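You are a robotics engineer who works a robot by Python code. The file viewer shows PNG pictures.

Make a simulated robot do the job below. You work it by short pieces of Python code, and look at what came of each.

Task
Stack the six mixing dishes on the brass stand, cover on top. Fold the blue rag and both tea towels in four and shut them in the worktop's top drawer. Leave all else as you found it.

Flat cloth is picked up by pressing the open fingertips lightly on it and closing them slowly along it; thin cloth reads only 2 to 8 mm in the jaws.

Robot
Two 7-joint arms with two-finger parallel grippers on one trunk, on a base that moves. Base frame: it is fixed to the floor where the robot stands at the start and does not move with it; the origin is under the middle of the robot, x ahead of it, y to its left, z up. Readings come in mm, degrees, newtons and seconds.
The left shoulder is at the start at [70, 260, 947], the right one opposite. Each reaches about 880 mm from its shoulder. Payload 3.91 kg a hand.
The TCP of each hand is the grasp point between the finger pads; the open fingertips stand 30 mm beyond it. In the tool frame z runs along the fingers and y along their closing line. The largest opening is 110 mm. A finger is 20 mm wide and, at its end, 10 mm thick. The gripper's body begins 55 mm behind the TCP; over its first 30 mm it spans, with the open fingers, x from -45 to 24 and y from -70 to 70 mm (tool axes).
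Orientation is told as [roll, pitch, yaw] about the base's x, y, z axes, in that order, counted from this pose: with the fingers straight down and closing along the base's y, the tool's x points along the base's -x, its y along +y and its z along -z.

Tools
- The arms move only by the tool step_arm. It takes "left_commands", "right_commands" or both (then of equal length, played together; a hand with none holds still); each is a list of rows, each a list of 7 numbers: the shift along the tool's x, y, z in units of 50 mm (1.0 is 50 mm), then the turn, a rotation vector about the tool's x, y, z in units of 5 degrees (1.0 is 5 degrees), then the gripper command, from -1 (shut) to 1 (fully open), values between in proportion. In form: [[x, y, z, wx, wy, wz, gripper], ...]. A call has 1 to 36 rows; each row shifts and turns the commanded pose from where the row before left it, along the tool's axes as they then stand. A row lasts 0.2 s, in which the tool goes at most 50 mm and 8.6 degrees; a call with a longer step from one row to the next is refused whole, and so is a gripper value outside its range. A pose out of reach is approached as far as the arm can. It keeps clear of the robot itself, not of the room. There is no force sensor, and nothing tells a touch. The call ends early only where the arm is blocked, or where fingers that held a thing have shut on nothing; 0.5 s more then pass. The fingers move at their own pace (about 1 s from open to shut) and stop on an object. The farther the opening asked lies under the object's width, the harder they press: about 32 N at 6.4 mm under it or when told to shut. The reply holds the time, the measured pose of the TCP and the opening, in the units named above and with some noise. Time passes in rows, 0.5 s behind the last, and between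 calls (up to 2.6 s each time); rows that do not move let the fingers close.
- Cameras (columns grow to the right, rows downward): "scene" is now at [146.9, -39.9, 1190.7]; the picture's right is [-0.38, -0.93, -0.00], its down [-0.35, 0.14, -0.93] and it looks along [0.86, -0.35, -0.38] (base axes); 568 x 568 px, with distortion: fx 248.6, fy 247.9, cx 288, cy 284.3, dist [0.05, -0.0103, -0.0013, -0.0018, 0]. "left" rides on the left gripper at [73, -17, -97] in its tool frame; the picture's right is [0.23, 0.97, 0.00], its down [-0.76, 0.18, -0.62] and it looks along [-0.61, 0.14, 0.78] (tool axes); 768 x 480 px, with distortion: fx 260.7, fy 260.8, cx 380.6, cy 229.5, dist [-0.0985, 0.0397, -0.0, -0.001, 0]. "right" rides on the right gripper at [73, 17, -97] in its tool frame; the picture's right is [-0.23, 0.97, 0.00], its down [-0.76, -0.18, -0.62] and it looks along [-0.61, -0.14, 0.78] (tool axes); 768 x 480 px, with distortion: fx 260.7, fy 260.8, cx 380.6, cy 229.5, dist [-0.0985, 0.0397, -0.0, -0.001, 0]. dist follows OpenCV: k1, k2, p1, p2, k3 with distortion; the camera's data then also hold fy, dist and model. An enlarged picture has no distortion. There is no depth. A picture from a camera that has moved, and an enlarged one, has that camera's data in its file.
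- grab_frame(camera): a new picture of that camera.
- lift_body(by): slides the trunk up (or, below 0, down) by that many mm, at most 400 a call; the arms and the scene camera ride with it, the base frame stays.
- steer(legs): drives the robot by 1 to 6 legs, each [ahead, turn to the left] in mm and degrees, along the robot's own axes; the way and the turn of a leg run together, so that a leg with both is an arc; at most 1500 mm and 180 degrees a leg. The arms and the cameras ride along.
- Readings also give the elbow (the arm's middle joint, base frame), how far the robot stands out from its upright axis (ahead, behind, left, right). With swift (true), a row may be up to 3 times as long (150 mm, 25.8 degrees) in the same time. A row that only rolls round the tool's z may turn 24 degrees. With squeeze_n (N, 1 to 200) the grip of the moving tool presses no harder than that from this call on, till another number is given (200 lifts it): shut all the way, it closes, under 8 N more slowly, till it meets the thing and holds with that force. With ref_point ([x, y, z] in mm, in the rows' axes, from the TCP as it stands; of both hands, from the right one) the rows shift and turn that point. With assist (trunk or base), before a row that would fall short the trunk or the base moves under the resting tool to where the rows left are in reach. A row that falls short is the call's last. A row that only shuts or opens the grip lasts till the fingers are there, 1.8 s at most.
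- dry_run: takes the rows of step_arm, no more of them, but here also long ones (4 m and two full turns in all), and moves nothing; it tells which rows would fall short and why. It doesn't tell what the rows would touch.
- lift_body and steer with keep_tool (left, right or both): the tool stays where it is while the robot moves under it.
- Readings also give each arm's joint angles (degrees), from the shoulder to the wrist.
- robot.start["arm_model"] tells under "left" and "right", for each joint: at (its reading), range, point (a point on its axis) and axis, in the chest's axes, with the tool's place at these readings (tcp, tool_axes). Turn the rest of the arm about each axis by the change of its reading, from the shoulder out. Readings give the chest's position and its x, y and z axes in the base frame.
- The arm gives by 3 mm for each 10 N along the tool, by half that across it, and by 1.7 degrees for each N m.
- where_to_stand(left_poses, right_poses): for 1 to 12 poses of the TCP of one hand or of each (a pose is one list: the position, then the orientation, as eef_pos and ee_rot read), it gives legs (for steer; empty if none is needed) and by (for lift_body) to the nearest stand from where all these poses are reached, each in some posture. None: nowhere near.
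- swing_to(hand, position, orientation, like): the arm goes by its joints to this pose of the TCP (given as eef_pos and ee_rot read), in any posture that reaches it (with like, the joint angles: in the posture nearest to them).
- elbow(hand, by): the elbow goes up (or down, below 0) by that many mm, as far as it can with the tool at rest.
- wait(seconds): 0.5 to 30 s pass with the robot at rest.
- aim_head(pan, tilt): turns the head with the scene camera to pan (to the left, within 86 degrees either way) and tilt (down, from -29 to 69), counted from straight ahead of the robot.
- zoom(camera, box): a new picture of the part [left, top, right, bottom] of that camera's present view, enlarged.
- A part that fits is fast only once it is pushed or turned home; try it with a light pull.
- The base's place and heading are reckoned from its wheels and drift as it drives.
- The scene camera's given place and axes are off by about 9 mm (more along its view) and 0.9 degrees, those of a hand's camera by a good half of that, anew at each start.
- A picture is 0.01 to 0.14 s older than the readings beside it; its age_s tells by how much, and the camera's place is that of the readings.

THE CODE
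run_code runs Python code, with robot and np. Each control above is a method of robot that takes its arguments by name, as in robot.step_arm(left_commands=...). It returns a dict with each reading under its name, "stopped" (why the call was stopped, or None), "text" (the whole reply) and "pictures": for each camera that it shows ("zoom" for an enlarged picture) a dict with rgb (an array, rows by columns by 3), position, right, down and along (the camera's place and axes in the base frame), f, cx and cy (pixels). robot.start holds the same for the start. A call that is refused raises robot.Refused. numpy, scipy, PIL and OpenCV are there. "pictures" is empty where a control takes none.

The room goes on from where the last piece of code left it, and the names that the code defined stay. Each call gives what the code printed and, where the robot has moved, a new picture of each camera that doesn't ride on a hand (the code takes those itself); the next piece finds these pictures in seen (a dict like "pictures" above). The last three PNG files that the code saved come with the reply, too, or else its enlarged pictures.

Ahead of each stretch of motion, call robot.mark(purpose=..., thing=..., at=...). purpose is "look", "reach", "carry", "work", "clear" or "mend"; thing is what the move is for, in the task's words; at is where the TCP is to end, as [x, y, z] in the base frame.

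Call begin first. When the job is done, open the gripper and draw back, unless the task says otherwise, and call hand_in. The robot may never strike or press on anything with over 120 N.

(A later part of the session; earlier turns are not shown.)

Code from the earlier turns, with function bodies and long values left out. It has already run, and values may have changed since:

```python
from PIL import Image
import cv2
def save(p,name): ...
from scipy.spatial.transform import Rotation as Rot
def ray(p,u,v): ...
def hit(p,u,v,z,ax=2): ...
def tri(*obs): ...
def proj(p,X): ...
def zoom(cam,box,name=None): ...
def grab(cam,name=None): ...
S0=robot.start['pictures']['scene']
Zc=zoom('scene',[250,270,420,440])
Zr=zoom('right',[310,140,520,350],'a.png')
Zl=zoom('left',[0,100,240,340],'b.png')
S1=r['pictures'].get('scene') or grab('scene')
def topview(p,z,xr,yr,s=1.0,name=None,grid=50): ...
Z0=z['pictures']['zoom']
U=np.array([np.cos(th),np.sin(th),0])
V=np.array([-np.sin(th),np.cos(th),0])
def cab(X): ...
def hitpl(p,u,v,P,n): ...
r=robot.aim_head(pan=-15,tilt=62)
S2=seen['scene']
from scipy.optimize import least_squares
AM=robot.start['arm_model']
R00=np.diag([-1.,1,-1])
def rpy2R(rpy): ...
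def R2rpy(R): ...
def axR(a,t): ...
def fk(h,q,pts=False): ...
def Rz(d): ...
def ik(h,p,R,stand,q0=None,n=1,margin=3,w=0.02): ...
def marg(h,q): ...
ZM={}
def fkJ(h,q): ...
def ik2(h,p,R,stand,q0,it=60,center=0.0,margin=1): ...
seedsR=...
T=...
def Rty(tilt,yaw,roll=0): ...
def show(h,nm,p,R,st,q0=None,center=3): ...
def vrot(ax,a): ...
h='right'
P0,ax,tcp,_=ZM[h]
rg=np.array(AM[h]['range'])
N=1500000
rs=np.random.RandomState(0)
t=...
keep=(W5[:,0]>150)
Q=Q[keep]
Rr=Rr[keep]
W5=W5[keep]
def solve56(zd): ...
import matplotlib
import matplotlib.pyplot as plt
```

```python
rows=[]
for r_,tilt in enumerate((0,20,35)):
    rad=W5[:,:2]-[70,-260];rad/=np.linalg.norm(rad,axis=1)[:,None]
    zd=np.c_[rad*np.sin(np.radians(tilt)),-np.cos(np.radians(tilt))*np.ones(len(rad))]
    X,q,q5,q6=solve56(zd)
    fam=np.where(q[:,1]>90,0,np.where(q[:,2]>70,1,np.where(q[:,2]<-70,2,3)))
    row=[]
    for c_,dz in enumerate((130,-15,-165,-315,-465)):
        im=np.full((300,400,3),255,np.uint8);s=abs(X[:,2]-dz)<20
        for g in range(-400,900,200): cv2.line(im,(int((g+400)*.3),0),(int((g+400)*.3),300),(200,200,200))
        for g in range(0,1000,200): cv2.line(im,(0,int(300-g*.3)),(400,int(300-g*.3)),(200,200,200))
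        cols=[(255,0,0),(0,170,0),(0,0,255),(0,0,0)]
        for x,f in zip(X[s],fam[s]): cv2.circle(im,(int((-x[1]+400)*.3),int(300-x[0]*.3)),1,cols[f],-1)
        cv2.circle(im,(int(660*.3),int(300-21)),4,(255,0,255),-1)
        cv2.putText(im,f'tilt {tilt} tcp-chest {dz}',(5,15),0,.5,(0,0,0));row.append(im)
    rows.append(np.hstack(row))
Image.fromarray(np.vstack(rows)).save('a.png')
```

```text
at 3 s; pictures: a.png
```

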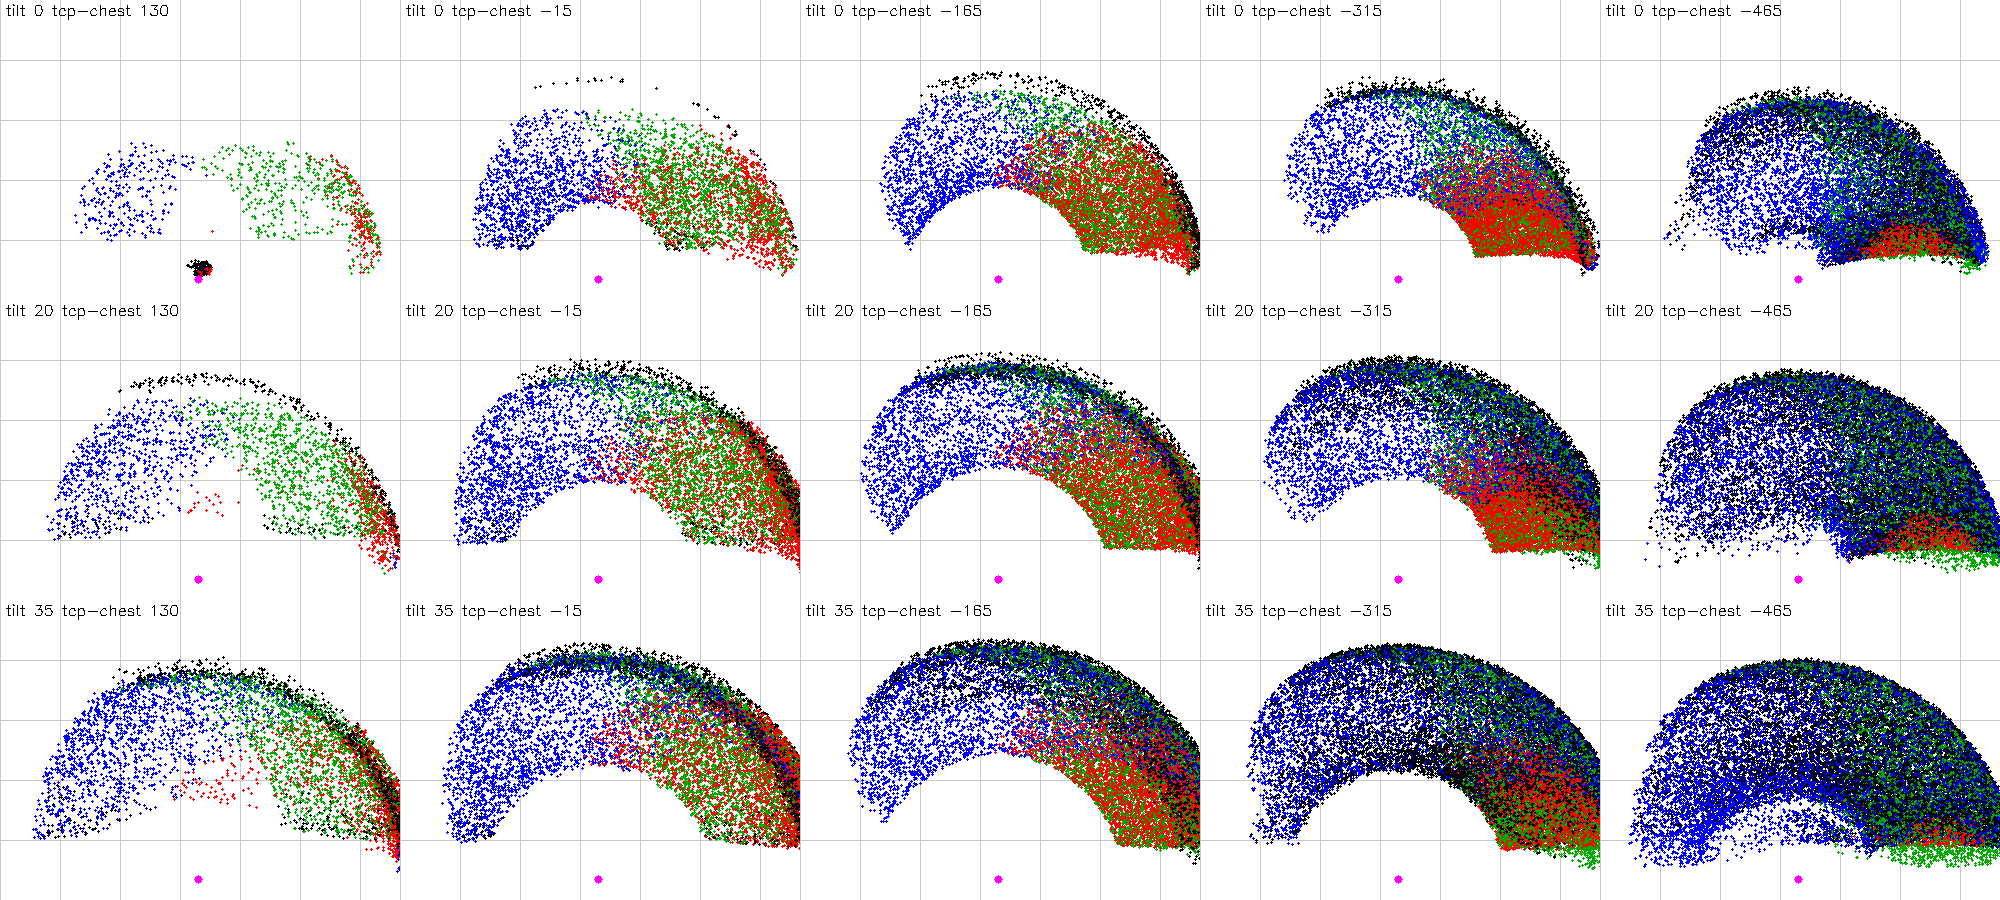

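```python
BL=dict(right=[105,25,-118,90,-62,15,130],left=[105,25,-118,90,-62,15,-130])
st=(440,-300,6,1247)
for h,nm,p,t,y in [('right','stand',(896,-249,950),10,60),('right','standhi',(896,-249,1100),10,60),('right','d4',(827,-411,935),10,45),('right','d4hi',(827,-411,1080),10,45),('right','d3',(918,-361,935),10,45),('right','d5',(1145,-493,935),10,5),('right','d6',(1167,-634,935),10,-5),('right','cover',(1326,-624,940),40,-5),('right','covertop',(896,-249,1090),40,45),
      ('left','stand',(896,-249,950),10,-45),('left','standhi',(896,-249,1050),10,-45),('left','d1',(1120,-214,935),15,-25),('left','d2',(1020,-232,935),10,-30)]:
    show(h,nm,p,Rty(t,y),st,BL[h])
qr=show('right','ready',(430,-170,1130),Rty(5,40),(0,0,0,1247),BL['right'])
ql=show('left','ready',(430,170,1130),Rty(5,-40),(0,0,0,1247),BL['left'])
q0=np.array(robot.start['right_joint angles'])
for s in np.linspace(0,1,7):
    a,b,J,P=fkJ('right',q0+(qr-q0)*s);print(a+[0,0,1247],P[3]+[0,0,1247],b[:,2])
```

```text
r stand      e  0.0 [ 101    3 -112  106  -59   -3  139] m25 elb[ 909 -501 1306]
  r standhi    e  0.0 [ 121    5 -109  109  -58   16  143] m26 elb[ 865 -518 1435]
  r d4         e  0.0 [ 103   20 -122  137  -59  -21  161] m7 elb[ 905 -618 1311]
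  r d4hi       e  0.0 [ 128   23 -116  143  -55    4  167] m1 elb[ 838 -644 1458]
  r d3         e  0.0 [ 100   18 -116  116  -60  -10  145] m24 elb[ 910 -605 1295]
  r d5         e  0.0 [  94   21 -115   62  -64    7  135] m20 elb[ 909 -623 1262]
  r d6         e  0.0 [  93   30 -116   50  -64   12  126] m20 elb[ 895 -678 1253]
  r cover      e 37.9 [  77    9 -146    3  -23   31  143] m1 elb[ 900 -553 1138]
  r covertop   e  0.0 [ 117   10 -109  131  -55  -28  169] m3 elb[ 879 -549 1411]
  l stand      e 92.8 [ 127  -22 -146  119  -20  -10 -171] m1 elb[ 788 -160 1434]
  l standhi    e 86.1 [ 145  -22 -146  118   -8    8 -171] m1 elb[ 715 -168 1516]
  l d1         e136.4 [ 114   -9 -146   92  -22   -7 -171] m1 elb[ 838  -73 1374]
  l d2         e 98.0 [ 118  -20 -146   96  -31    1 -171] m1 elb[ 818 -143 1387]
  r ready      e  0.0 [ 131   27 -115  127  -61   22  149] m17 elb[ 342 -406 1468]
  l ready      e 99.8 [ 156   -6 -146  138  -22    7 -171] m1 elb[ 248  207 1578]
[ 417.5 -474.7 1301.9] [ 162.5 -476.  1545.3] [-0.  0. -1.]
[ 345.2 -563.8 1238.2] [  56.1 -574.  1460.1] [ 0.2  0.2 -1. ]
[ 349.8 -534.  1133.7] [  43.6 -629.4 1330.7] [ 0.2  0.5 -0.8]
[ 405.3 -414.4 1080.8] [ 127.  -635.2 1237.3] [ 0.1  0.7 -0.7]
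[ 438.6 -271.9 1089.7] [ 251.6 -593.2 1236.5] [-0.1  0.7 -0.7]
[ 432.2 -177.3 1110.6] [ 341.2 -512.3 1330. ] [-0.1  0.5 -0.9]
[ 430. -170. 1130.] [ 342.4 -405.8 1467.7] [ 0.1  0.1 -1. ]
at 3 s; pictures: none, as the robot has not moved
```

```python
ST={k:v for k,v in r.items()}
def upd(r):
    for k,v in r.items():
        if k not in('pictures','text'): ST[k]=v
    return r
def pose(h): return np.array(ST[h+'_eef_pos'],float),rpy2R(ST[h+'_ee_rot'])
def stand():
    c=ST['chest position'];return (c[0],c[1],np.degrees(np.arctan2(ST['chest axes'][0][1],ST['chest axes'][0][0])),c[2])
GR=dict(left=1.0,right=1.0)
def g_(mm): return float(np.clip(mm/55-1,-1,1))
def slerp(Ra,Rb,s): return Ra@Rot.from_rotvec(s*Rot.from_matrix(Ra.T@Rb).as_rotvec()).as_matrix()
def ang(Ra,Rb): return np.degrees(np.linalg.norm(Rot.from_matrix(Ra.T@Rb).as_rotvec()))
def W(p=None,R=None,g=None,v=40,n=None,w=7.5): return dict(p=p,R=R,g=g,v=v,n=n,w=w)
def samples(h,wps,start=None,smooth=True):
    p,R=start if start is not None else pose(h);g=GR[h];S=[(p,R,g)]
    for w in wps:
        p2=p if w['p'] is None else np.array(w['p'],float);R2=R if w['R'] is None else w['R'];g2=g if w['g'] is None else w['g']
        n=w['n'] or max(1,int(np.ceil(max(np.linalg.norm(p2-p)/w['v'],ang(R,R2)/w['w'])-1e-6)))
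        for i in range(1,n+1): S.append((p+(p2-p)*i/n,slerp(R,R2,i/n),g2))
        p,R,g=p2,R2,g2
    return S
def torows(S):
    rows=[]
    for (p,R,_),(p2,R2,g) in zip(S[:-1],S[1:]):
        rows.append([float(x) for x in np.r_[R.T@(p2-p)/50,np.degrees(Rot.from_matrix(R.T@R2).as_rotvec())/5,g]])
    return rows
def brief(r=None):
    s=f"t{ST['clock']} stop={ST.get('stopped')} chest{ST['chest position']} base{ST['robot x, y, heading']}"
    for h in('left','right'): s+=f"\n  {h} {ST[h+'_eef_pos']} {ST[h+'_ee_rot']} gap {ST[h+'_finger_gap']} q{ST[h+'_joint angles']} elb{ST[h+'_elbow']}"
    print(s)
def mk(left,right):
    kw={}
    for h,w in(('left',left),('right',right)):
        if w is not None: kw[h+'_commands']=torows(w if isinstance(w[0],tuple) else samples(h,w))
    n=max(len(v) for v in kw.values())
    for k,v in kw.items(): v+= [[0,0,0,0,0,0,v[-1][6]]]*(n-len(v))
    return kw,n
def dry(left=None,right=None):
    kw,n=mk(left,right);t=robot.dry_run(**{k:v[:36] for k,v in kw.items()})['text'];print('dry',n,t);return t
def go(left=None,right=None,quiet=False,**ex):
    kw,n=mk(left,right)
    for i in range(0,n,36):
        r=upd(robot.step_arm(**{k:v[i:i+36] for k,v in kw.items()},**ex))
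        for k,v in kw.items(): GR[k[:-9]]=v[i:i+36][-1][6]
        if r['stopped']: print('STOPPED',r['stopped']);break
    if not quiet: brief()
    return r
robot.mark(purpose='reach',thing='mixing dishes (trunk to working height)',at=[417.7,-475.5,1301.7])
r=upd(robot.lift_body(by=300));brief()
wl=[W((430,120,1200),Rty(0,70),n=10),W((420,240,1130),Rty(0,135),n=9)]
dry(left=wl)
print(show('left','ready',(420,240,1130),Rty(0,135),(0,0,0,1247),[120,20,-118,100,-62,15,-20]))
```

```text
t7.5 stop=None chest[0.3, -0.2, 1246.8] base[1.6, 1.5, -0.1]
  left [456.3, -26.6, 1323.5] [0.1, 0.1, -0.1] gap 110.0 q[157.8, -10.9, -135.3, 84.2, -25.5, 70.9, -159.2] elb[229.0, 167.0, 1579.0]
  right [418.2, -475.4, 1301.2] [0.0, 0.1, 0.0] gap 110.0 q[-11.9, 143.8, 17.2, 97.2, -78.5, 51.3, 117.2] elb[163.0, -476.0, 1545.0]
dry 19 every row is in reach
  l ready      e  0.0 [ 135   34 -121  128  -64   26  -45] m16 elb[ 315  449 1467]
[ 134.7   33.9 -121.4  128.4  -64.3   25.8  -44.8]
at 8 s; pictures: scene
```

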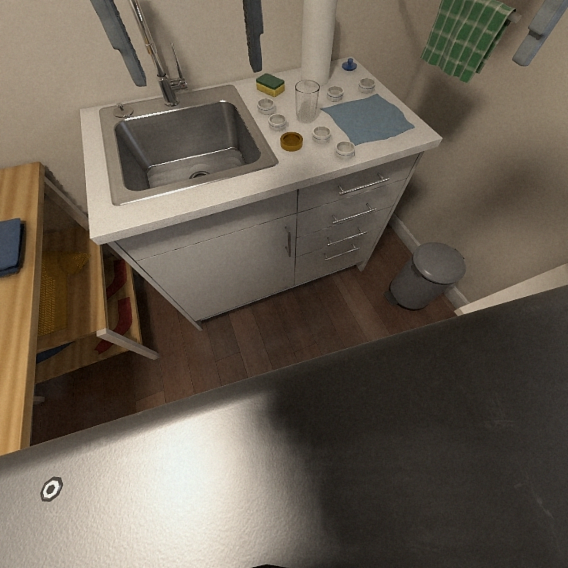

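```python
S3=seen['scene']
Z3a=zoom('scene',[240,30,450,200]);Z3g=zoom('scene',[400,0,540,110]);Z3l=zoom('scene',[0,150,170,400],'c.png')
robot.mark(purpose='reach',thing='ready pose for the mixing dishes',at=[420,240,1130])
go(left=wl)
robot.mark(purpose='reach',thing='ready pose for the mixing dishes',at=[430,-170,1130])
r=upd(robot.swing_to(hand='right',position=[430,-170,1130],orientation=[0,-5,40],like=[float(x) for x in qr]));brief()
L1=grab('left','a.png');R1=grab('right','b.png')
```

```text
t11.9 stop=None chest[0.4, -0.8, 1247.5] base[1.6, 1.5, -0.1]
  left [420.5, 239.5, 1129.7] [0.2, 0.1, 135.2] gap 110.0 q[137.0, 32.8, -125.5, 128.4, -60.5, 25.9, -44.6] elb[309.0, 444.0, 1478.0]
  right [418.3, -476.1, 1301.4] [0.1, 0.1, 0.0] gap 110.0 q[-11.9, 143.7, 17.2, 97.3, -78.5, 51.3, 117.2] elb[163.0, -477.0, 1545.0]
t17.4 stop=None chest[0.3, -0.2, 1246.7] base[1.6, 1.5, -0.1]
  left [420.5, 239.8, 1129.8] [0.2, 0.1, 135.0] gap 110.0 q[137.1, 32.8, -125.5, 128.4, -60.5, 26.0, -44.8] elb[309.0, 444.0, 1478.0]
  right [430.3, -169.9, 1129.8] [0.2, -5.1, 39.9] gap 110.0 q[128.8, 27.8, -111.6, 127.1, -64.3, 21.4, 149.3] elb[349.0, -411.1, 1456.0]
at 17 s; pictures: scene, c.png, a.png, b.png
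```

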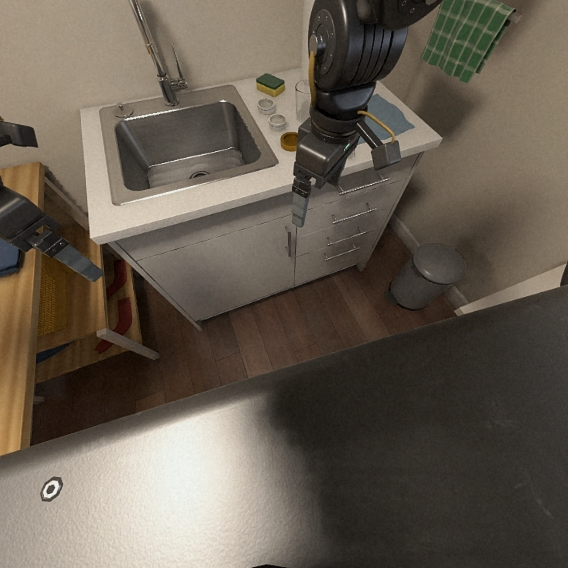

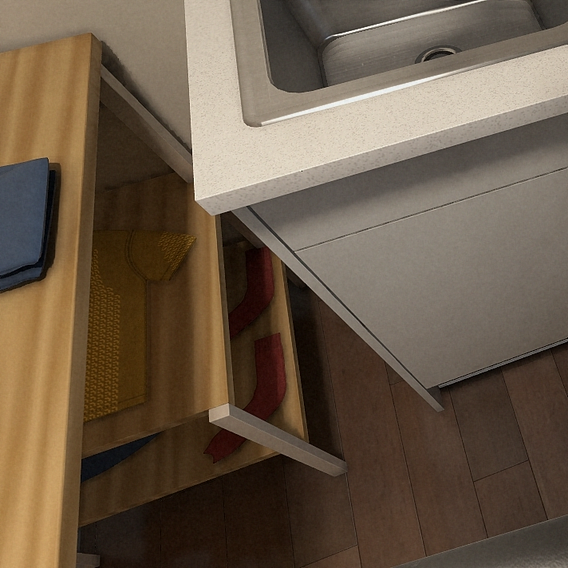

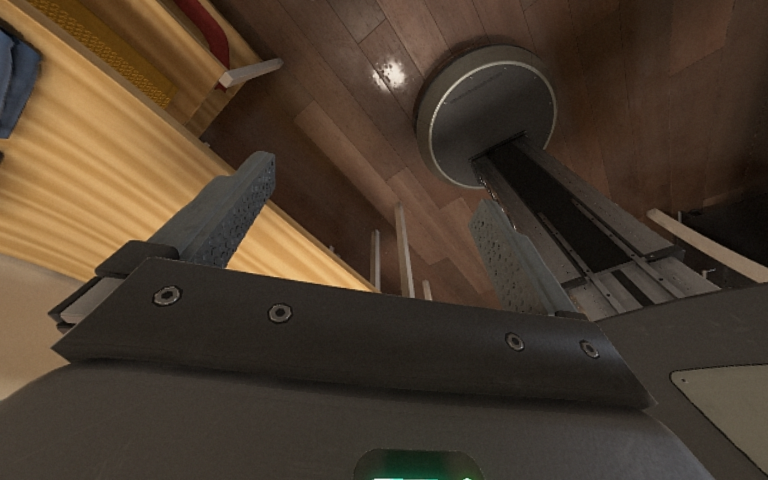

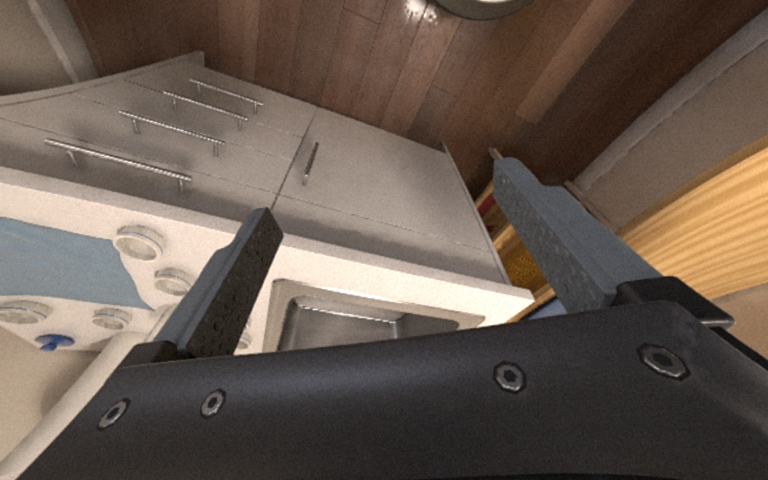

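```python
ring=[(430,135),(440,101),(470,74),(510,62),(545,80),(555,110),(547,143),(442,175),(470,188)]
for zz in (150,200,250,300):
    P=np.array([hit(L1,u,v,zz)[:2] for u,v in ring])
    f=least_squares(lambda c:np.linalg.norm(P-c[:2],axis=1)-c[2],[0,0,250]);print(zz,f.x,np.abs(f.fun).max(),'col',hit(L1,474,160,zz),hit(L1,525,132,zz))
print('desk leg',hit(L1,680,215,0),'desk edge',hit(L1,655,209,750),hit(L1,767,265,750))
print('desk corner',tri((S0,544,459),(S1,288,303),(S3,455,311),(S2,548,251)))
print('worktop corner',tri((S0,401,268),(S3,442,140),(S2,517,2)))
print('worktop left corner',tri((S3,90,236),(R1,535,298)))
print('rag NR',tri((S0,373,262),(S3,414,126)),'FL',tri((S0,285,258),(S3,320,110)))
print('green bl',tri((S0,359,226),(S3,422,58)),'green br',tri((S0,403,230),(S3,469,81)),'rod end',tri((S0,421,188),(S3,517,16)))
save(Z3a,'a.png');save(Z3g,'b.png')
```

```text
150 [-58.8 -14.5 262.3] 3.707215703424822 col [-132.4   89.2  150. ] [-124.1 -143.7  150. ]
200 [-33.7  -4.5 250.1] 3.535171195595865 col [-103.9   94.4  200. ] [ -95.9 -127.7  200. ]
250 [ -8.5   5.5 238. ] 3.363126780640414 col [-75.3  99.6 250. ] [ -67.7 -111.7  250. ]
300 [ 16.6  15.5 225.8] 3.1910821877461615 col [-46.8 104.7 300. ] [-39.6 -95.8 300. ]
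desk leg [-1228.3  -914.9     0. ] desk edge [-130.6 -182.4  750. ] [-498.4 -424.4  750. ]
desk corner (array([ 259.1, -564. ,  740.3]), [2.0, 13.5, 3.7, 10.1])
worktop corner (array([ 765. , -711.5,  912.6]), [5.3, 0.3, 5.1])
worktop left corner (array([657.1, 365.2, 904.6]), [3.5, 3.5])
rag NR (array([ 840. , -652.5,  922.8]), [5.8, 5.8]) FL (array([1032.9, -386.7,  915. ]), [3.3, 3.3])
green bl (array([1038. , -732.3, 1017.3]), [1.9, 1.9]) green br (array([ 844.1, -776.7, 1027.9]), [2.8, 2.8]) rod end (array([ 811.6, -783.7, 1169.7]), [4.7, 4.7])
at 17 s; pictures: a.png, b.png
```

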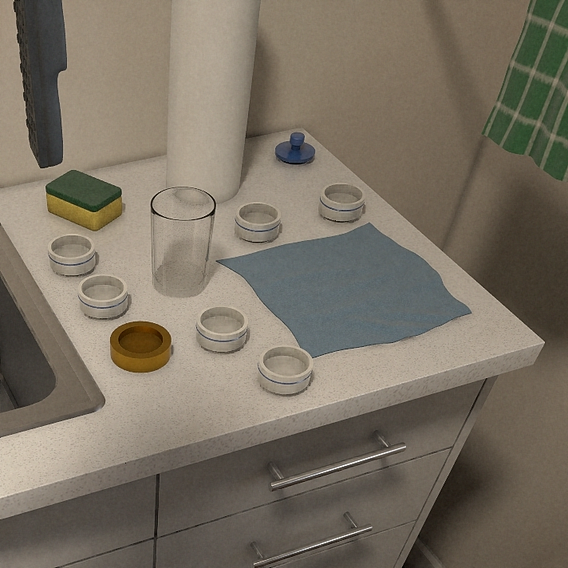

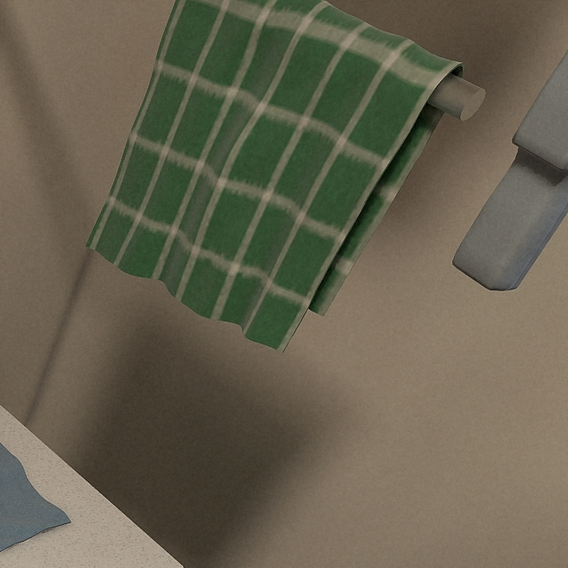

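```python
ZR1a=zoom('right',[0,190,220,370],'a.png');ZR1b=zoom('right',[20,40,330,230],'b.png')
ZS4=zoom('scene',[240,130,420,310],'c.png')
```

```text
at 17 s; pictures: a.png, b.png, c.png
```

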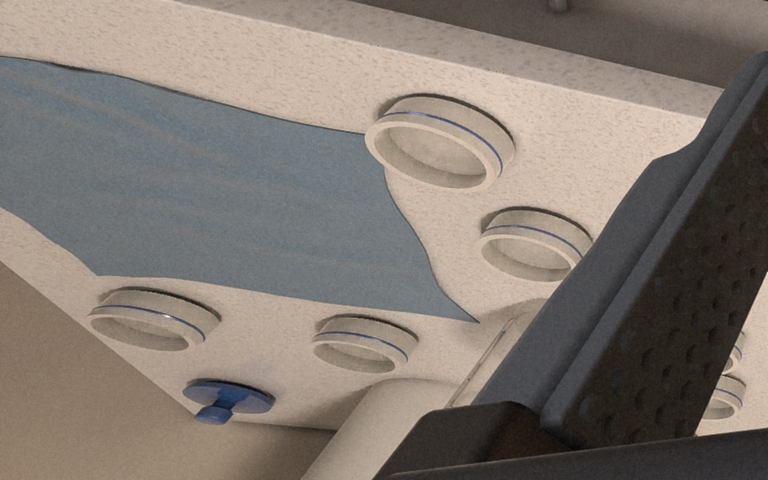

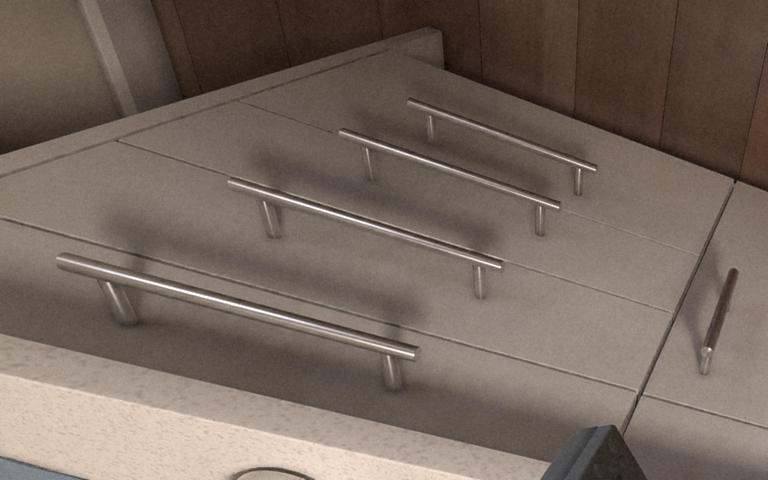

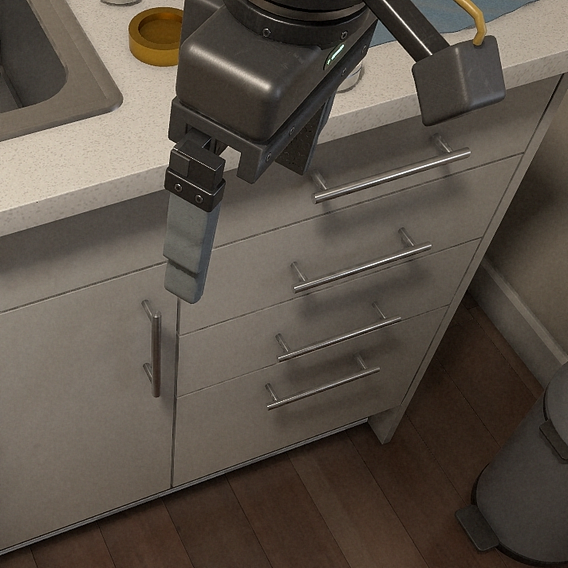

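```python
CAL=dict(scene=np.zeros(6),left=np.zeros(6),right=np.zeros(6))
def cor(p,cam,c=None):
    c=CAL[cam] if c is None else c
    M=np.stack([p['right'],p['down'],p['along']],1).astype(float)
    u_,s_,vt=np.linalg.svd(M);M=u_@vt
    M2=M@cv2.Rodrigues(np.radians(c[3:6]))[0];q=dict(p);q['position']=np.array(p['position'],float)+M@c[:3]
    q['right'],q['down'],q['along']=M2.T;return q
Zfirst=dict(Z0);Zfirst.update(f=711.8,cx=221.8,cy=380.9)
OBS={
'h1L':[('scene',Zc,228,161),('right',Zr,505,343),('left',Zl,379,270),('right',ZR1b,417,353),('scene',ZS4,315,198),('scene',Z3a,272,486)],
'h1R':[('scene',Zc,387,115),('right',Zr,260,392),('left',Zl,97,246),('right',ZR1b,57,261),('scene',ZS4,469,152),('scene',Z3a,405,446)],
'h2L':[('scene',Zc,223,290),('right',Zr,462,220),('left',Zl,490,181),('right',ZR1b,502,266),('scene',ZS4,295,289)],
'h2R':[('scene',Zc,373,233),('right',Zr,267,268),('left',Zl,279,160),('right',ZR1b,229,183),('scene',ZS4,431,247)],
'h4L':[('scene',Zc,216,489),('right',Zr,416,90),('left',Zl,603,91),('right',ZR1b,596,168),('scene',ZS4,268,407)],
'h4R':[('scene',Zc,352,421),('right',Zr,275,131),('left',Zl,459,74),('right',ZR1b,408,101),('scene',ZS4,379,369)],
'dr1BR':[('scene',Zc,441,129),('right',Zr,151,377),('left',Zl,74,217),('scene',ZS4,523,153)],
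'dr1BL':[('scene',Zc,72,251),('right',ZR1b,638,393)],
'ragFL':[('scene',Z0,307,298),('right',ZR1a,480,322),('scene',Z3a,215,261)],
'ragFR':[('scene',Z0,531,259),('right',ZR1a,98,275),('scene',Z3a,369,223)],
'ragNR':[('scene',Zfirst,464,320),('scene',Z3a,471,313)],
'corner':[('scene',Zfirst,543,331),('scene',Z3a,545,343)],
'knob':[('scene',Z0,404,196),('right',ZR1a,213,416),('scene',Z3a,297,136)],
'd4':[('scene',Z0,445,364),('right',ZR1a,433,150),('scene',Z3a,285,361)],
'd5':[('scene',Z0,364,249),('right',ZR1a,360,354),('scene',Z3a,258,214)],
'd6':[('scene',Z0,483,232),('right',ZR1a,146,328),('scene',Z3a,342,194)],
'leg':[('scene',Zc,384,561),('right',ZR1b,432,28),('scene',ZS4,384,444)],
}
names=list(OBS)
X0=np.array([tri(*[(p,u,v) for c,p,u,v in OBS[n]])[0] for n in names])
def res(x):
    cs=dict(scene=x[:6],left=x[6:12],right=x[12:18]);X=x[18:].reshape(-1,3);o=[]
    for n,Xi in zip(names,X):
        for c,p,u,v in OBS[n]: o+=list((proj(cor(p,c,cs[c]),Xi)[0]-[u,v])/1.5)
    o+=list(x[:6]/[5,5,8,.55,.55,.55])+list(x[6:18]/([3,3,4,.3,.3,.3]*2))
    d=dict(zip(names,X));o+=[d['leg'][2]/5,(d['h1L'][2]-d['h1R'][2]),(d['h4L'][2]-d['h4R'][2]),d['ragFL'][2]-d['ragFR'][2],(d['ragNR'][2]-d['corner'][2]-2)/2,(d['ragFL'][2]-d['corner'][2]-2)/2,d['d4'][2]-d['d5'][2],d['d4'][2]-d['d6'][2]]
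    return np.array(o)
f=least_squares(res,np.r_[np.zeros(18),X0.ravel()],loss='soft_l1')
print(f.x[:18].reshape(3,6),np.sqrt(np.mean(f.fun**2)))
for n,Xi in zip(names,f.x[18:].reshape(-1,3)): print(n,Xi)
CAL=dict(scene=f.x[:6],left=f.x[6:12],right=f.x[12:18])
```

```text
[[ 4.3 -2.1 -1.3  0.4  0.6  1.1]
 [-3.3  1.7  2.  -0.1  0.3 -0.1]
 [ 0.8 -3.5 13.3 -0.1  0.3 -0. ]] 0.7449232215845352
h1L [ 728.2 -387.2  813.6]
h1R [ 748.9 -586.   814.1]
h2L [ 729.6 -387.8  667.8]
h2R [ 750.5 -586.9  667.3]
h4L [ 731.5 -389.6  398. ]
h4R [ 751.2 -587.1  397.9]
dr1BR [ 808.  -722.3  735.6]
dr1BL [ 757.2 -244.7  738.2]
ragFL [1053.7 -417.   915.9]
ragFR [1085.2 -662.2  916. ]
ragNR [ 847.3 -688.8  915.4]
corner [ 769.  -746.9  913.7]
knob [1293.8 -632.3  942.1]
d4 [ 789.4 -406.7  938.6]
d5 [1102.8 -493.6  938.7]
d6 [1118.1 -628.7  938.4]
leg [ 812.6 -737.6   -0.6]
at 17 s; pictures: none, as the robot has not moved
```

```python
C0=np.array([769,-747,0.]);ZT=914
def uncab(u,v,z): return C0+u*U+v*V+np.array([0,0,z])
cS=lambda p:cor(p,'scene')
A=cS(Z3a)
M={}
for n,(u,v,z_) in dict(stand=(141,337,936),d1=(71,247,938),d2=(103,288,938),d3=(222,320,938),d4=(285,361,938),d5=(258,214,938),d6=(342,194,938),cover=(297,136,942),glass=(181,281,914),roll=(205,185,914),sponge=(85,205,920),NL=(311,358,916),NR=(471,313,916),FR=(369,223,916),FL=(215,261,916),backR=(300,127,914)).items():
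    M[n]=hit(A,u,v,z_);print(n,M[n],cab(M[n]))
print('glass top',tri((cS(Z0),247,208),(A,183,203)))
print('roll top',tri((cS(Z0),270,8),(cS(Zfirst),192,130)), hitpl(cS(Z0),270,8,M['roll'],U))
X=tri((cS(S0),544,459),(cS(S1),288,303),(cS(S3),455,311),(cS(S2),548,251));print('desk',X,cab(X[0]))
G=cS(Z3g)
for nm,a,b in [('rod end',(421.3,188),(474,102)),('g bl',(359,226),(87,247)),('g br',(403,230),(283,351))]:
    X=tri((cS(S0),*a),(G,*b));print(nm,X,cab(X[0]))
print('bin',cab(hit(cS(ZS4),470,535,20)),cab(hit(cS(S3),440,262,360)))
for su,sv,hd in [(-280,440,6),(-280,440,0),(-300,430,0)]:
    b=uncab(su,sv,0);st=(b[0],b[1],hd,1247);print(st)
    for nm,p,t,y in [('stand',M['stand']+[0,0,20],10,60),('standhi',M['stand']+[0,0,180],10,60),('d4',M['d4'],10,55),('d4hi',M['d4']+[0,0,130],10,55),('d3',M['d3'],10,55),('d1',M['d1'],15,50),('d2',M['d2'],10,60),('d5',M['d5'],10,5),('d6',M['d6'],10,-5),('cover',M['cover'],35,-5),('covertop',M['stand']+[0,0,190],35,55)]:
        show('right',nm,p,Rty(t,y),st,BL['right'])
```

```text
stand [ 885.5 -260.1  936. ] [166.7 472.  936. ]
d1 [1096.7 -226.8  938. ] [380.3 483.  938. ]
d2 [ 993.2 -242.6  938. ] [275.7 478.2 938. ]
d3 [ 887.4 -363.   938. ] [157.9 369.5 938. ]
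d4 [ 791.9 -405.6  938. ] [ 58.4 337.1 938. ]
d5 [1105.9 -495.   938. ] [361.4 215.4 938. ]
d6 [1123.6 -629.4  938. ] [364.9  79.9 938. ]
cover [1295.7 -632.3  942. ] [535.8  59.1 942. ]
glass [1022.6 -357.2  914. ] [293.  361.2 914. ]
roll [1255.2 -472.1  914. ] [512.2 222.5 914. ]
sponge [1235.8 -280.8  920. ] [513.  414.8 920. ]
NL [ 818.6 -455.2  916. ] [ 79.9 285.  916. ]
NR [ 847.1 -688.1  916. ] [ 83.8  50.4 916. ]
FR [1082.7 -659.1  916. ] [321.2  54.6 916. ]
FL [1051.7 -415.2  916. ] [315.9 300.4 916. ]
backR [1391.4 -684.4  914. ] [625.5  -2.8 914. ]
glass top (array([1019.6, -353. , 1005.4]), [0.6, 0.6])
roll top (array([ 144.9,  -43.7, 1193.2]), [0.0, 0.0]) [1254.7 -467.7 1142.8]
desk (array([ 252.8, -576.5,  737.7]), [7.0, 15.9, 2.4, 6.8]) [-495.5  223.5  737.7]
rod end (array([ 805.7, -817.2, 1171.3]), [0.3, 0.3]) [  29.2  -73.6 1171.3]
g bl (array([1047.2, -768.5, 1018.5]), [0.7, 0.7]) [ 274.4  -50.4 1018.5]
g br (array([ 837.3, -803.7, 1028.3]), [1.3, 1.3]) [  62.   -63.5 1028.3]
bin [-209.6  -32.7   20. ] [-212.2 -190.5  360. ]
(np.float64(444.541345459116), np.float64(-338.67833575290274), 6, 1247)
  r stand      e  0.0 [ 101   -2 -111  105  -60   -2  142] m21 elb[ 907 -511 1309]
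  r standhi    e  0.0 [ 123    1 -106  107  -59   19  146] m24 elb[ 859 -532 1446]
  r d4         e  0.0 [ 104    8 -122  140  -57  -22  164] m4 elb[ 913 -581 1323]
  r d4hi       e  3.6 [ 148   -5 -146  143  -11   -2  161] m1 elb[ 757 -520 1552]
  r d3         e  0.0 [ 100   12 -115  118  -59  -10  144] m25 elb[ 917 -605 1301]
  r d1         e  0.0 [  92  -11 -114   45  -59   14  109] m12 elb[ 895 -452 1246]
  r d2         e  0.0 [  96   -4 -112   77  -60    6  119] m19 elb[ 909 -498 1275]
  r d5         e  0.0 [  96   22 -114   76  -65    2  147] m19 elb[ 912 -667 1273]
  r d6         e  0.0 [  96   34 -115   73  -65    3  141] m19 elb[ 887 -745 1269]
  r cover      e  0.0 [  84   19 -104   27  -46   -2  113] m25 elb[ 914 -645 1203]
  r covertop   e  0.0 [ 119   10 -101  125  -55  -13  158] m14 elb[ 878 -591 1423]
(np.float64(444.541345459116), np.float64(-338.67833575290274), 0, 1247)
  r stand      e  0.0 [ 100   -8 -110   98  -61    0  136] m15 elb[ 881 -518 1303]
  r standhi    e  0.0 [ 122   -5 -105  101  -58   21  141] m18 elb[ 834 -533 1441]
  r d4         e  0.0 [ 103    5 -119  135  -58  -18  158] m9 elb[ 888 -607 1316]
  r d4hi       e  0.0 [ 125    9 -111  139  -52    3  163] m5 elb[ 830 -632 1456]
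  r d3         e  0.0 [ 100    6 -114  112  -59   -7  139] m25 elb[ 891 -612 1298]
  r d1         e 18.1 [  92  -22 -125   34  -54   27  109] m1 elb[ 856 -433 1239]
  r d2         e  0.0 [  95  -12 -112   68  -61   10  114] m11 elb[ 878 -490 1269]
  r d5         e  0.0 [  95   12 -114   66  -64    6  142] m20 elb[ 890 -649 1268]
  r d6         e  0.0 [  95   24 -115   63  -64    7  137] m20 elb[ 872 -724 1264]
  r cover      e  9.2 [  87    5 -146   21  -27   23  147] m1 elb[ 891 -612 1200]
  r covertop   e  0.0 [116   5 -98 120 -55 -11 152] m20 elb[ 858 -602 1409]
(np.float64(425.696192184427), np.float64(-350.7141239719386), 0, 1247)
  r stand      e  0.0 [ 100   -9 -110   93  -61    2  132] m14 elb[ 861 -521 1299]
  r standhi    e  0.0 [ 122   -7 -106   95  -59   22  137] m16 elb[ 816 -532 1435]
  r d4         e  0.0 [ 102    6 -117  130  -59  -16  154] m14 elb[ 870 -622 1310]
  r d4hi       e  0.0 [ 123    9 -110  135  -54    4  159] m9 elb[ 819 -643 1444]
  r d3         e  0.0 [  99    5 -113  107  -59   -5  136] m25 elb[ 872 -615 1295]
  r d1         e 21.3 [  97  -22 -146   44  -25   34  134] m1 elb[ 840 -453 1265]
  r d2         e  0.0 [  95  -16 -114   59  -60   14  110] m7 elb[ 852 -480 1265]
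  r d5         e  0.0 [  94    8 -115   58  -64    9  138] m20 elb[ 874 -633 1262]
  r d6         e  0.0 [  94   19 -116   54  -64   10  134] m20 elb[ 863 -708 1259]
  r cover      e 28.2 [  81   -1 -146    3  -29   32  144] m1 elb[ 864 -586 1160]
  r covertop   e  0.0 [115   4 -98 115 -55 -10 148] m24 elb[ 843 -608 1401]
at 17 s; pictures: none, as the robot has not moved
```

```python
def show(h,nm,p,R,st,q0=None,center=3):
    e,q,P=ik2(h,p,R,st,q0 if q0 is not None else [30,10,0,70,0,-70,0],center=center)
    print(f'  {h[0]} {nm:10s} e{e:5.1f} {np.round(q).astype(int)} m{marg(h,q):.0f} elb cab{np.round(cab(P[3])).astype(int)}')
    return q
for su,sv,hd in [(-285,490,6),(-300,490,10)]:
    b=uncab(su,sv,0);st=(b[0],b[1],hd,1247);print(st)
    for nm,p,t,y in [('stand',M['stand']+[0,0,20],0,60),('standhi',M['stand']+[0,0,180],0,60),('d4',M['d4'],0,55),('d4hi',M['d4']+[0,0,100],0,55),('d3',M['d3'],0,55),('d1',M['d1'],10,50),('d2',M['d2'],0,60),('d5',M['d5'],0,5),('d5hi',M['d5']+[0,0,150],0,5),('d6',M['d6'],0,-5),('d6hi',M['d6']+[-30,30,150],0,5),('cover',M['cover'],35,-5),('coverhi',M['cover']+[-150,30,150],35,-5),('covermid',M['cover']+[-300,200,170],35,25),('covertop',M['stand']+[0,0,190],35,55)]:
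        show('right',nm,p,Rty(t,y),st,BL['right'])
```

```text
(np.float64(434.3423128188919), np.float64(-289.4748833008274), 6, 1247)
  r stand      e  0.0 [ 104    0 -116  103  -61    8  139] m23 elb cab[ 155  261 1328]
  r standhi    e  0.0 [ 126    2 -113  105  -60   29  140] m24 elb cab[  98  248 1461]
  r d4         e  0.0 [ 105   15 -123  138  -59  -10  157] m6 elb cab[ 150  159 1326]
  r d4hi       e  0.0 [ 123   17 -119  142  -55    6  160] m2 elb cab[ 104  145 1434]
  r d3         e  0.0 [ 103   14 -119  115  -61    1  139] m23 elb cab[ 152  163 1317]
  r d1         e  0.0 [  93   -9 -119   45  -60   20  106] m14 elb cab[ 155  313 1254]
  r d2         e  0.0 [  99   -5 -119   73  -63   17  116] m18 elb cab[ 157  289 1293]
  r d5         e  0.0 [  98   20 -123   62  -66   20  136] m18 elb cab[ 149  128 1279]
  r d5hi       e  0.0 [ 114   18 -128   64  -73   33  135] m11 elb cab[ 128  138 1381]
  r d6         e  0.0 [  96   28 -125   51  -67   24  127] m17 elb cab[ 130   73 1268]
  r d6hi       e  0.0 [ 115   30 -127   67  -77   29  125] m7 elb cab[ 100   62 1376]
  r cover      e  0.0 [  85   16 -132   18  -34   20  129] m15 elb cab[ 151  146 1195]
  r coverhi    e  0.0 [ 110   45 -110   91  -64  -15  145] m20 elb cab[  61  -15 1334]
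  r covermid   e  0.0 [ 119   38 -111  125  -61  -16  156] m16 elb cab[  66   18 1389]
  r covertop   e  0.0 [ 119   18 -104  130  -53  -13  154] m14 elb cab[ 110  140 1422]
(np.float64(419.42448438836783), np.float64(-291.0428102498422), 10, 1247)
  r stand      e  0.0 [ 105    4 -117  105  -61    8  139] m23 elb cab[ 158  261 1329]
  r standhi    e  0.0 [ 126    6 -114  107  -60   29  141] m24 elb cab[ 102  247 1461]
  r d4         e  0.0 [ 105   20 -124  138  -60  -11  157] m6 elb cab[ 152  159 1323]
  r d4hi       e  0.1 [ 127   19 -126  143  -50    5  159] m1 elb cab[  98  156 1451]
  r d3         e  0.0 [ 103   19 -120  116  -62    0  139] m22 elb cab[ 154  163 1315]
  r d1         e  0.0 [  94   -3 -118   48  -61   18  107] m20 elb cab[ 160  309 1256]
  r d2         e  0.0 [ 100    0 -120   75  -63   17  117] m21 elb cab[ 161  288 1295]
  r d5         e  0.0 [  98   25 -123   63  -66   19  136] m18 elb cab[ 150  127 1279]
  r d5hi       e  0.0 [ 114   23 -127   65  -75   32  134] m9 elb cab[ 130  135 1378]
  r d6         e  0.0 [  97   33 -125   52  -68   24  126] m16 elb cab[ 130   73 1268]
  r d6hi       e  0.0 [ 116   35 -126   67  -79   27  123] m5 elb cab[ 101   61 1371]
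  r cover      e  0.0 [  85   22 -127   19  -36   18  126] m17 elb cab[ 153  144 1197]
  r coverhi    e  0.0 [ 111   50 -111   91  -65  -16  144] m19 elb cab[  60  -15 1331]
  r covermid   e  0.0 [ 120   43 -113  126  -62  -16  156] m16 elb cab[  66   17 1385]
  r covertop   e  0.0 [ 120   23 -105  131  -54  -13  154] m13 elb cab[ 112  140 1421]
at 17 s; pictures: none, as the robot has not moved
```

```python
def drive_sim(s,legs,trace=False):
    x,y,h=s;T=[]
    for d,t in legs:
        for i in range(40):
            hm=np.radians(h+t/80);x+=d/40*np.cos(hm);y+=d/40*np.sin(hm);h+=t/40;T.append((x,y,h))
    return np.array(T) if trace else np.array([x,y,h])
tg=uncab(-285,490,0);s0=ST['robot x, y, heading']
def legs_(x): return [[110,x[0]],[x[1],0],[110,6-s0[2]-x[0]]]
f=least_squares(lambda x:drive_sim(s0,legs_(x))[:2]-tg[:2],[-40,300]);lg=[[float(a),float(b)] for a,b in legs_(f.x)];print(lg)
T=drive_sim(s0,lg,True);print('desk',np.linalg.norm(T[:,:2]-[253,-576],axis=1).min())
robot.mark(purpose='reach',thing='worktop with the mixing dishes',at=[880,-413,1130])
r=upd(robot.steer(legs=lg));print(r['text'])
```

```text
[[110.0, -43.06414151318324], [317.76942363237777, 0.0], [110.0, 49.16414151318324]]
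desk 318.5892305462653
clock: 23.9
left_eef_pos: [819.1, -7.8, 1129.8]
left_ee_rot: [0.1, 0.1, 141.3]
left_finger_gap: 110.0
left_joint angles: [137.0, 32.8, -125.4, 128.4, -60.6, 25.9, -44.7]
left_elbow: [687.0, 184.0, 1477.0]
right_eef_pos: [873.4, -414.5, 1129.8]
right_ee_rot: [0.2, -5.1, 46.1]
right_finger_gap: 110.0
right_joint angles: [128.7, 27.9, -111.5, 127.1, -64.5, 21.4, 149.1]
right_elbow: [818.0, -662.0, 1456.0]
trunk travel left (down, up): [-757.0, 183.0]
robot x, y, heading: [425.6, -293.5, 6.4]
stands out: [510.0, 280.0, 520.0, 490.0]
chest position: [427.2, -291.6, 1246.8]
chest axes: [[0.9942, 0.1078, 0.0003], [-0.1078, 0.9942, 0.0008], [-0.0003, -0.0008, 1.0]]
head pan, tilt: [-15.0, 62.1]
at 24 s; pictures: scene
```

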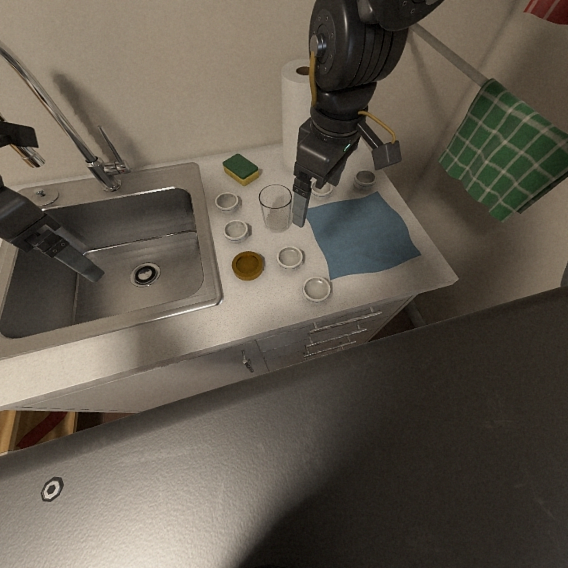

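```python
S5=seen['scene']
Z5a=zoom('scene',[205,180,345,320],'a.png')
R2=grab('right','b.png')
Z5b=zoom('scene',[225,235,310,290],'c.png')
```

```text
at 24 s; pictures: a.png, b.png, c.png
```

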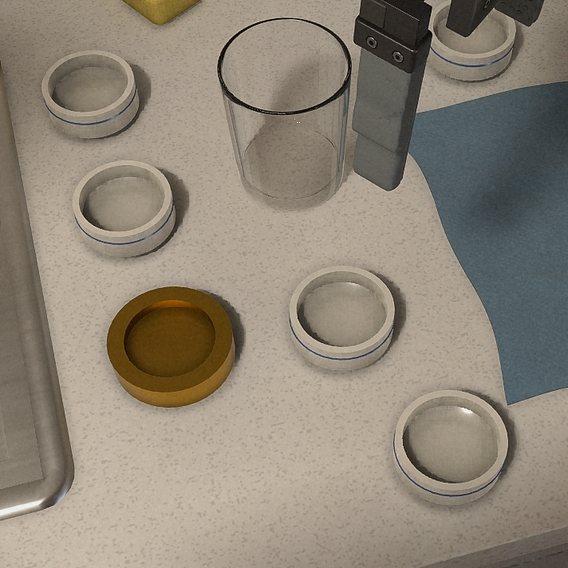

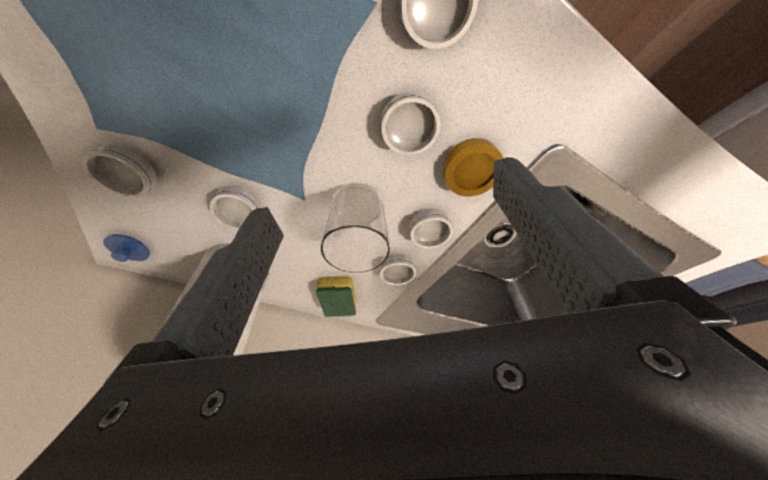

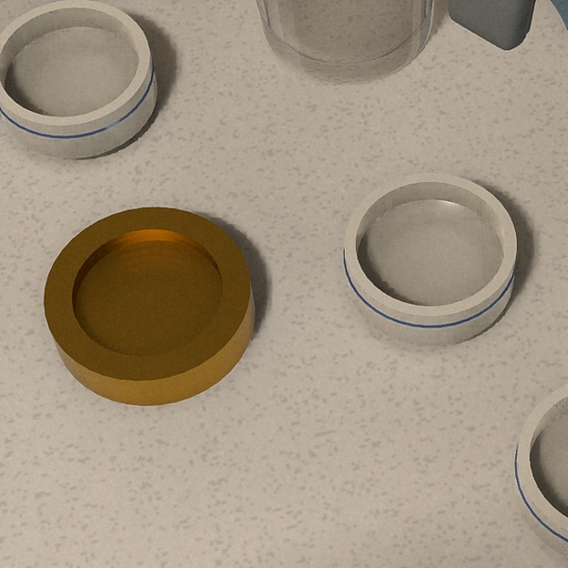

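```python
from scipy.ndimage import map_coordinates,gaussian_filter
def circ(c,r,n=72,a0=0,a1=360):
    a=np.radians(np.linspace(a0,a1,n,endpoint=False));return np.array(c,float)+r*np.stack([np.cos(a),np.sin(a),0*a],1)
def zoomat(cam,X,rad,full):
    # enlarged picture round world point X (rad in mm); full = present full picture of that camera
    q=cor(full,cam);P=proj(q,np.vstack([circ(X,rad,12)+[0,0,dz] for dz in(-12,4)]));lo=P.min(0);hi=P.max(0);H,Wd=full['rgb'].shape[:2]
    c=(lo+hi)/2;hh=max((hi-lo)[1]/2,(hi-lo)[0]/2*H/Wd,H/12);hw=hh*Wd/H
    b=[max(0,c[0]-hw),max(0,c[1]-hh),min(Wd,c[0]+hw),min(H,c[1]+hh)]
    return zoom(cam,[int(round(x)) for x in b])
def sheet(ims,name,cols=3,w=None):
    H=max(i.shape[0] for i in ims);Wd=max(i.shape[1] for i in ims);rows=-(-len(ims)//cols)
    o=np.zeros((H*rows,Wd*cols,3),np.uint8)
    for k,i in enumerate(ims): o[k//cols*H:k//cols*H+i.shape[0],k%cols*Wd:k%cols*Wd+i.shape[1]]=i
    if w: o=cv2.resize(o,(w,int(o.shape[0]*w/o.shape[1])),interpolation=cv2.INTER_AREA)
    Image.fromarray(o).save(name)
def draw(p,curves,pts=None):
    im=np.array(p['rgb']).astype(np.uint8).copy()
    for X in curves:
        for u,v in proj(p,X):
            if abs(u)<5000 and abs(v)<5000: cv2.circle(im,(int(round(u)),int(round(v))),1,(255,0,0),-1)
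    if pts is not None:
        for u,v in pts: cv2.circle(im,(int(round(u)),int(round(v))),1,(0,255,0),-1)
    return im
A=cS(Z5a);B=cor(R2,'right')
for n,a,b in [('stand',(170,339),(474,171)),('d1',(88,81),(398,273)),('d2',(122,198),(431,232)),('d3',(341,307),(411,125)),('d4',(451,437),(439,7))]:
    X=tri((A,*a),(B,*b));print(n,X,M[n]);M[n]=X[0]
for n,b in [('d5',(234,210)),('d6',(117,174)),('cover',(119,256))]:
    print(n,hit(B,*b,M[n][2]),M[n]);M[n]=hit(B,*b,M[n][2])
print('ragFL',tri((A,410,112),(B,304,199)))
DB=[]
for n in ['stand','d1','d2','d3','d4','d6']:
    DB.append(dict(n=n,cam='scene',p=zoomat('scene',M[n],45,S5)))
for n in ['stand','d1','d2','d3','d4','d5','d6','cover']:
    DB.append(dict(n=n,cam='right',p=zoomat('right',M[n],45,R2)))
sheet([d['p']['rgb'] for d in DB[:6]],'a.png',3,1200);sheet([d['p']['rgb'] for d in DB[6:]],'b.png',3,1500)
```

```text
stand (array([ 881.3, -263. ,  932.5]), [0.3, 0.3]) [ 885.5 -260.1  936. ]
d1 (array([1088.8, -230.1,  941.2]), [0.8, 0.8]) [1096.7 -226.8  938. ]
d2 (array([ 986.5, -244.4,  938.7]), [0.6, 0.6]) [ 993.2 -242.6  938. ]
d3 (array([ 878.2, -365.1,  941.2]), [2.2, 2.2]) [ 887.4 -363.   938. ]
d4 (array([ 785.8, -407.4,  941.2]), [0.1, 0.1]) [ 791.9 -405.6  938. ]
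d5 [1094.7 -496.9  938. ] [1105.9 -495.   938. ]
d6 [1111.8 -631.7  938. ] [1123.6 -629.4  938. ]
cover [1286.8 -634.6  942. ] [1295.7 -632.3  942. ]
ragFL (array([1000.1, -427.8,  969.1]), [2.2, 2.2])
at 24 s; pictures: a.png, b.png
```

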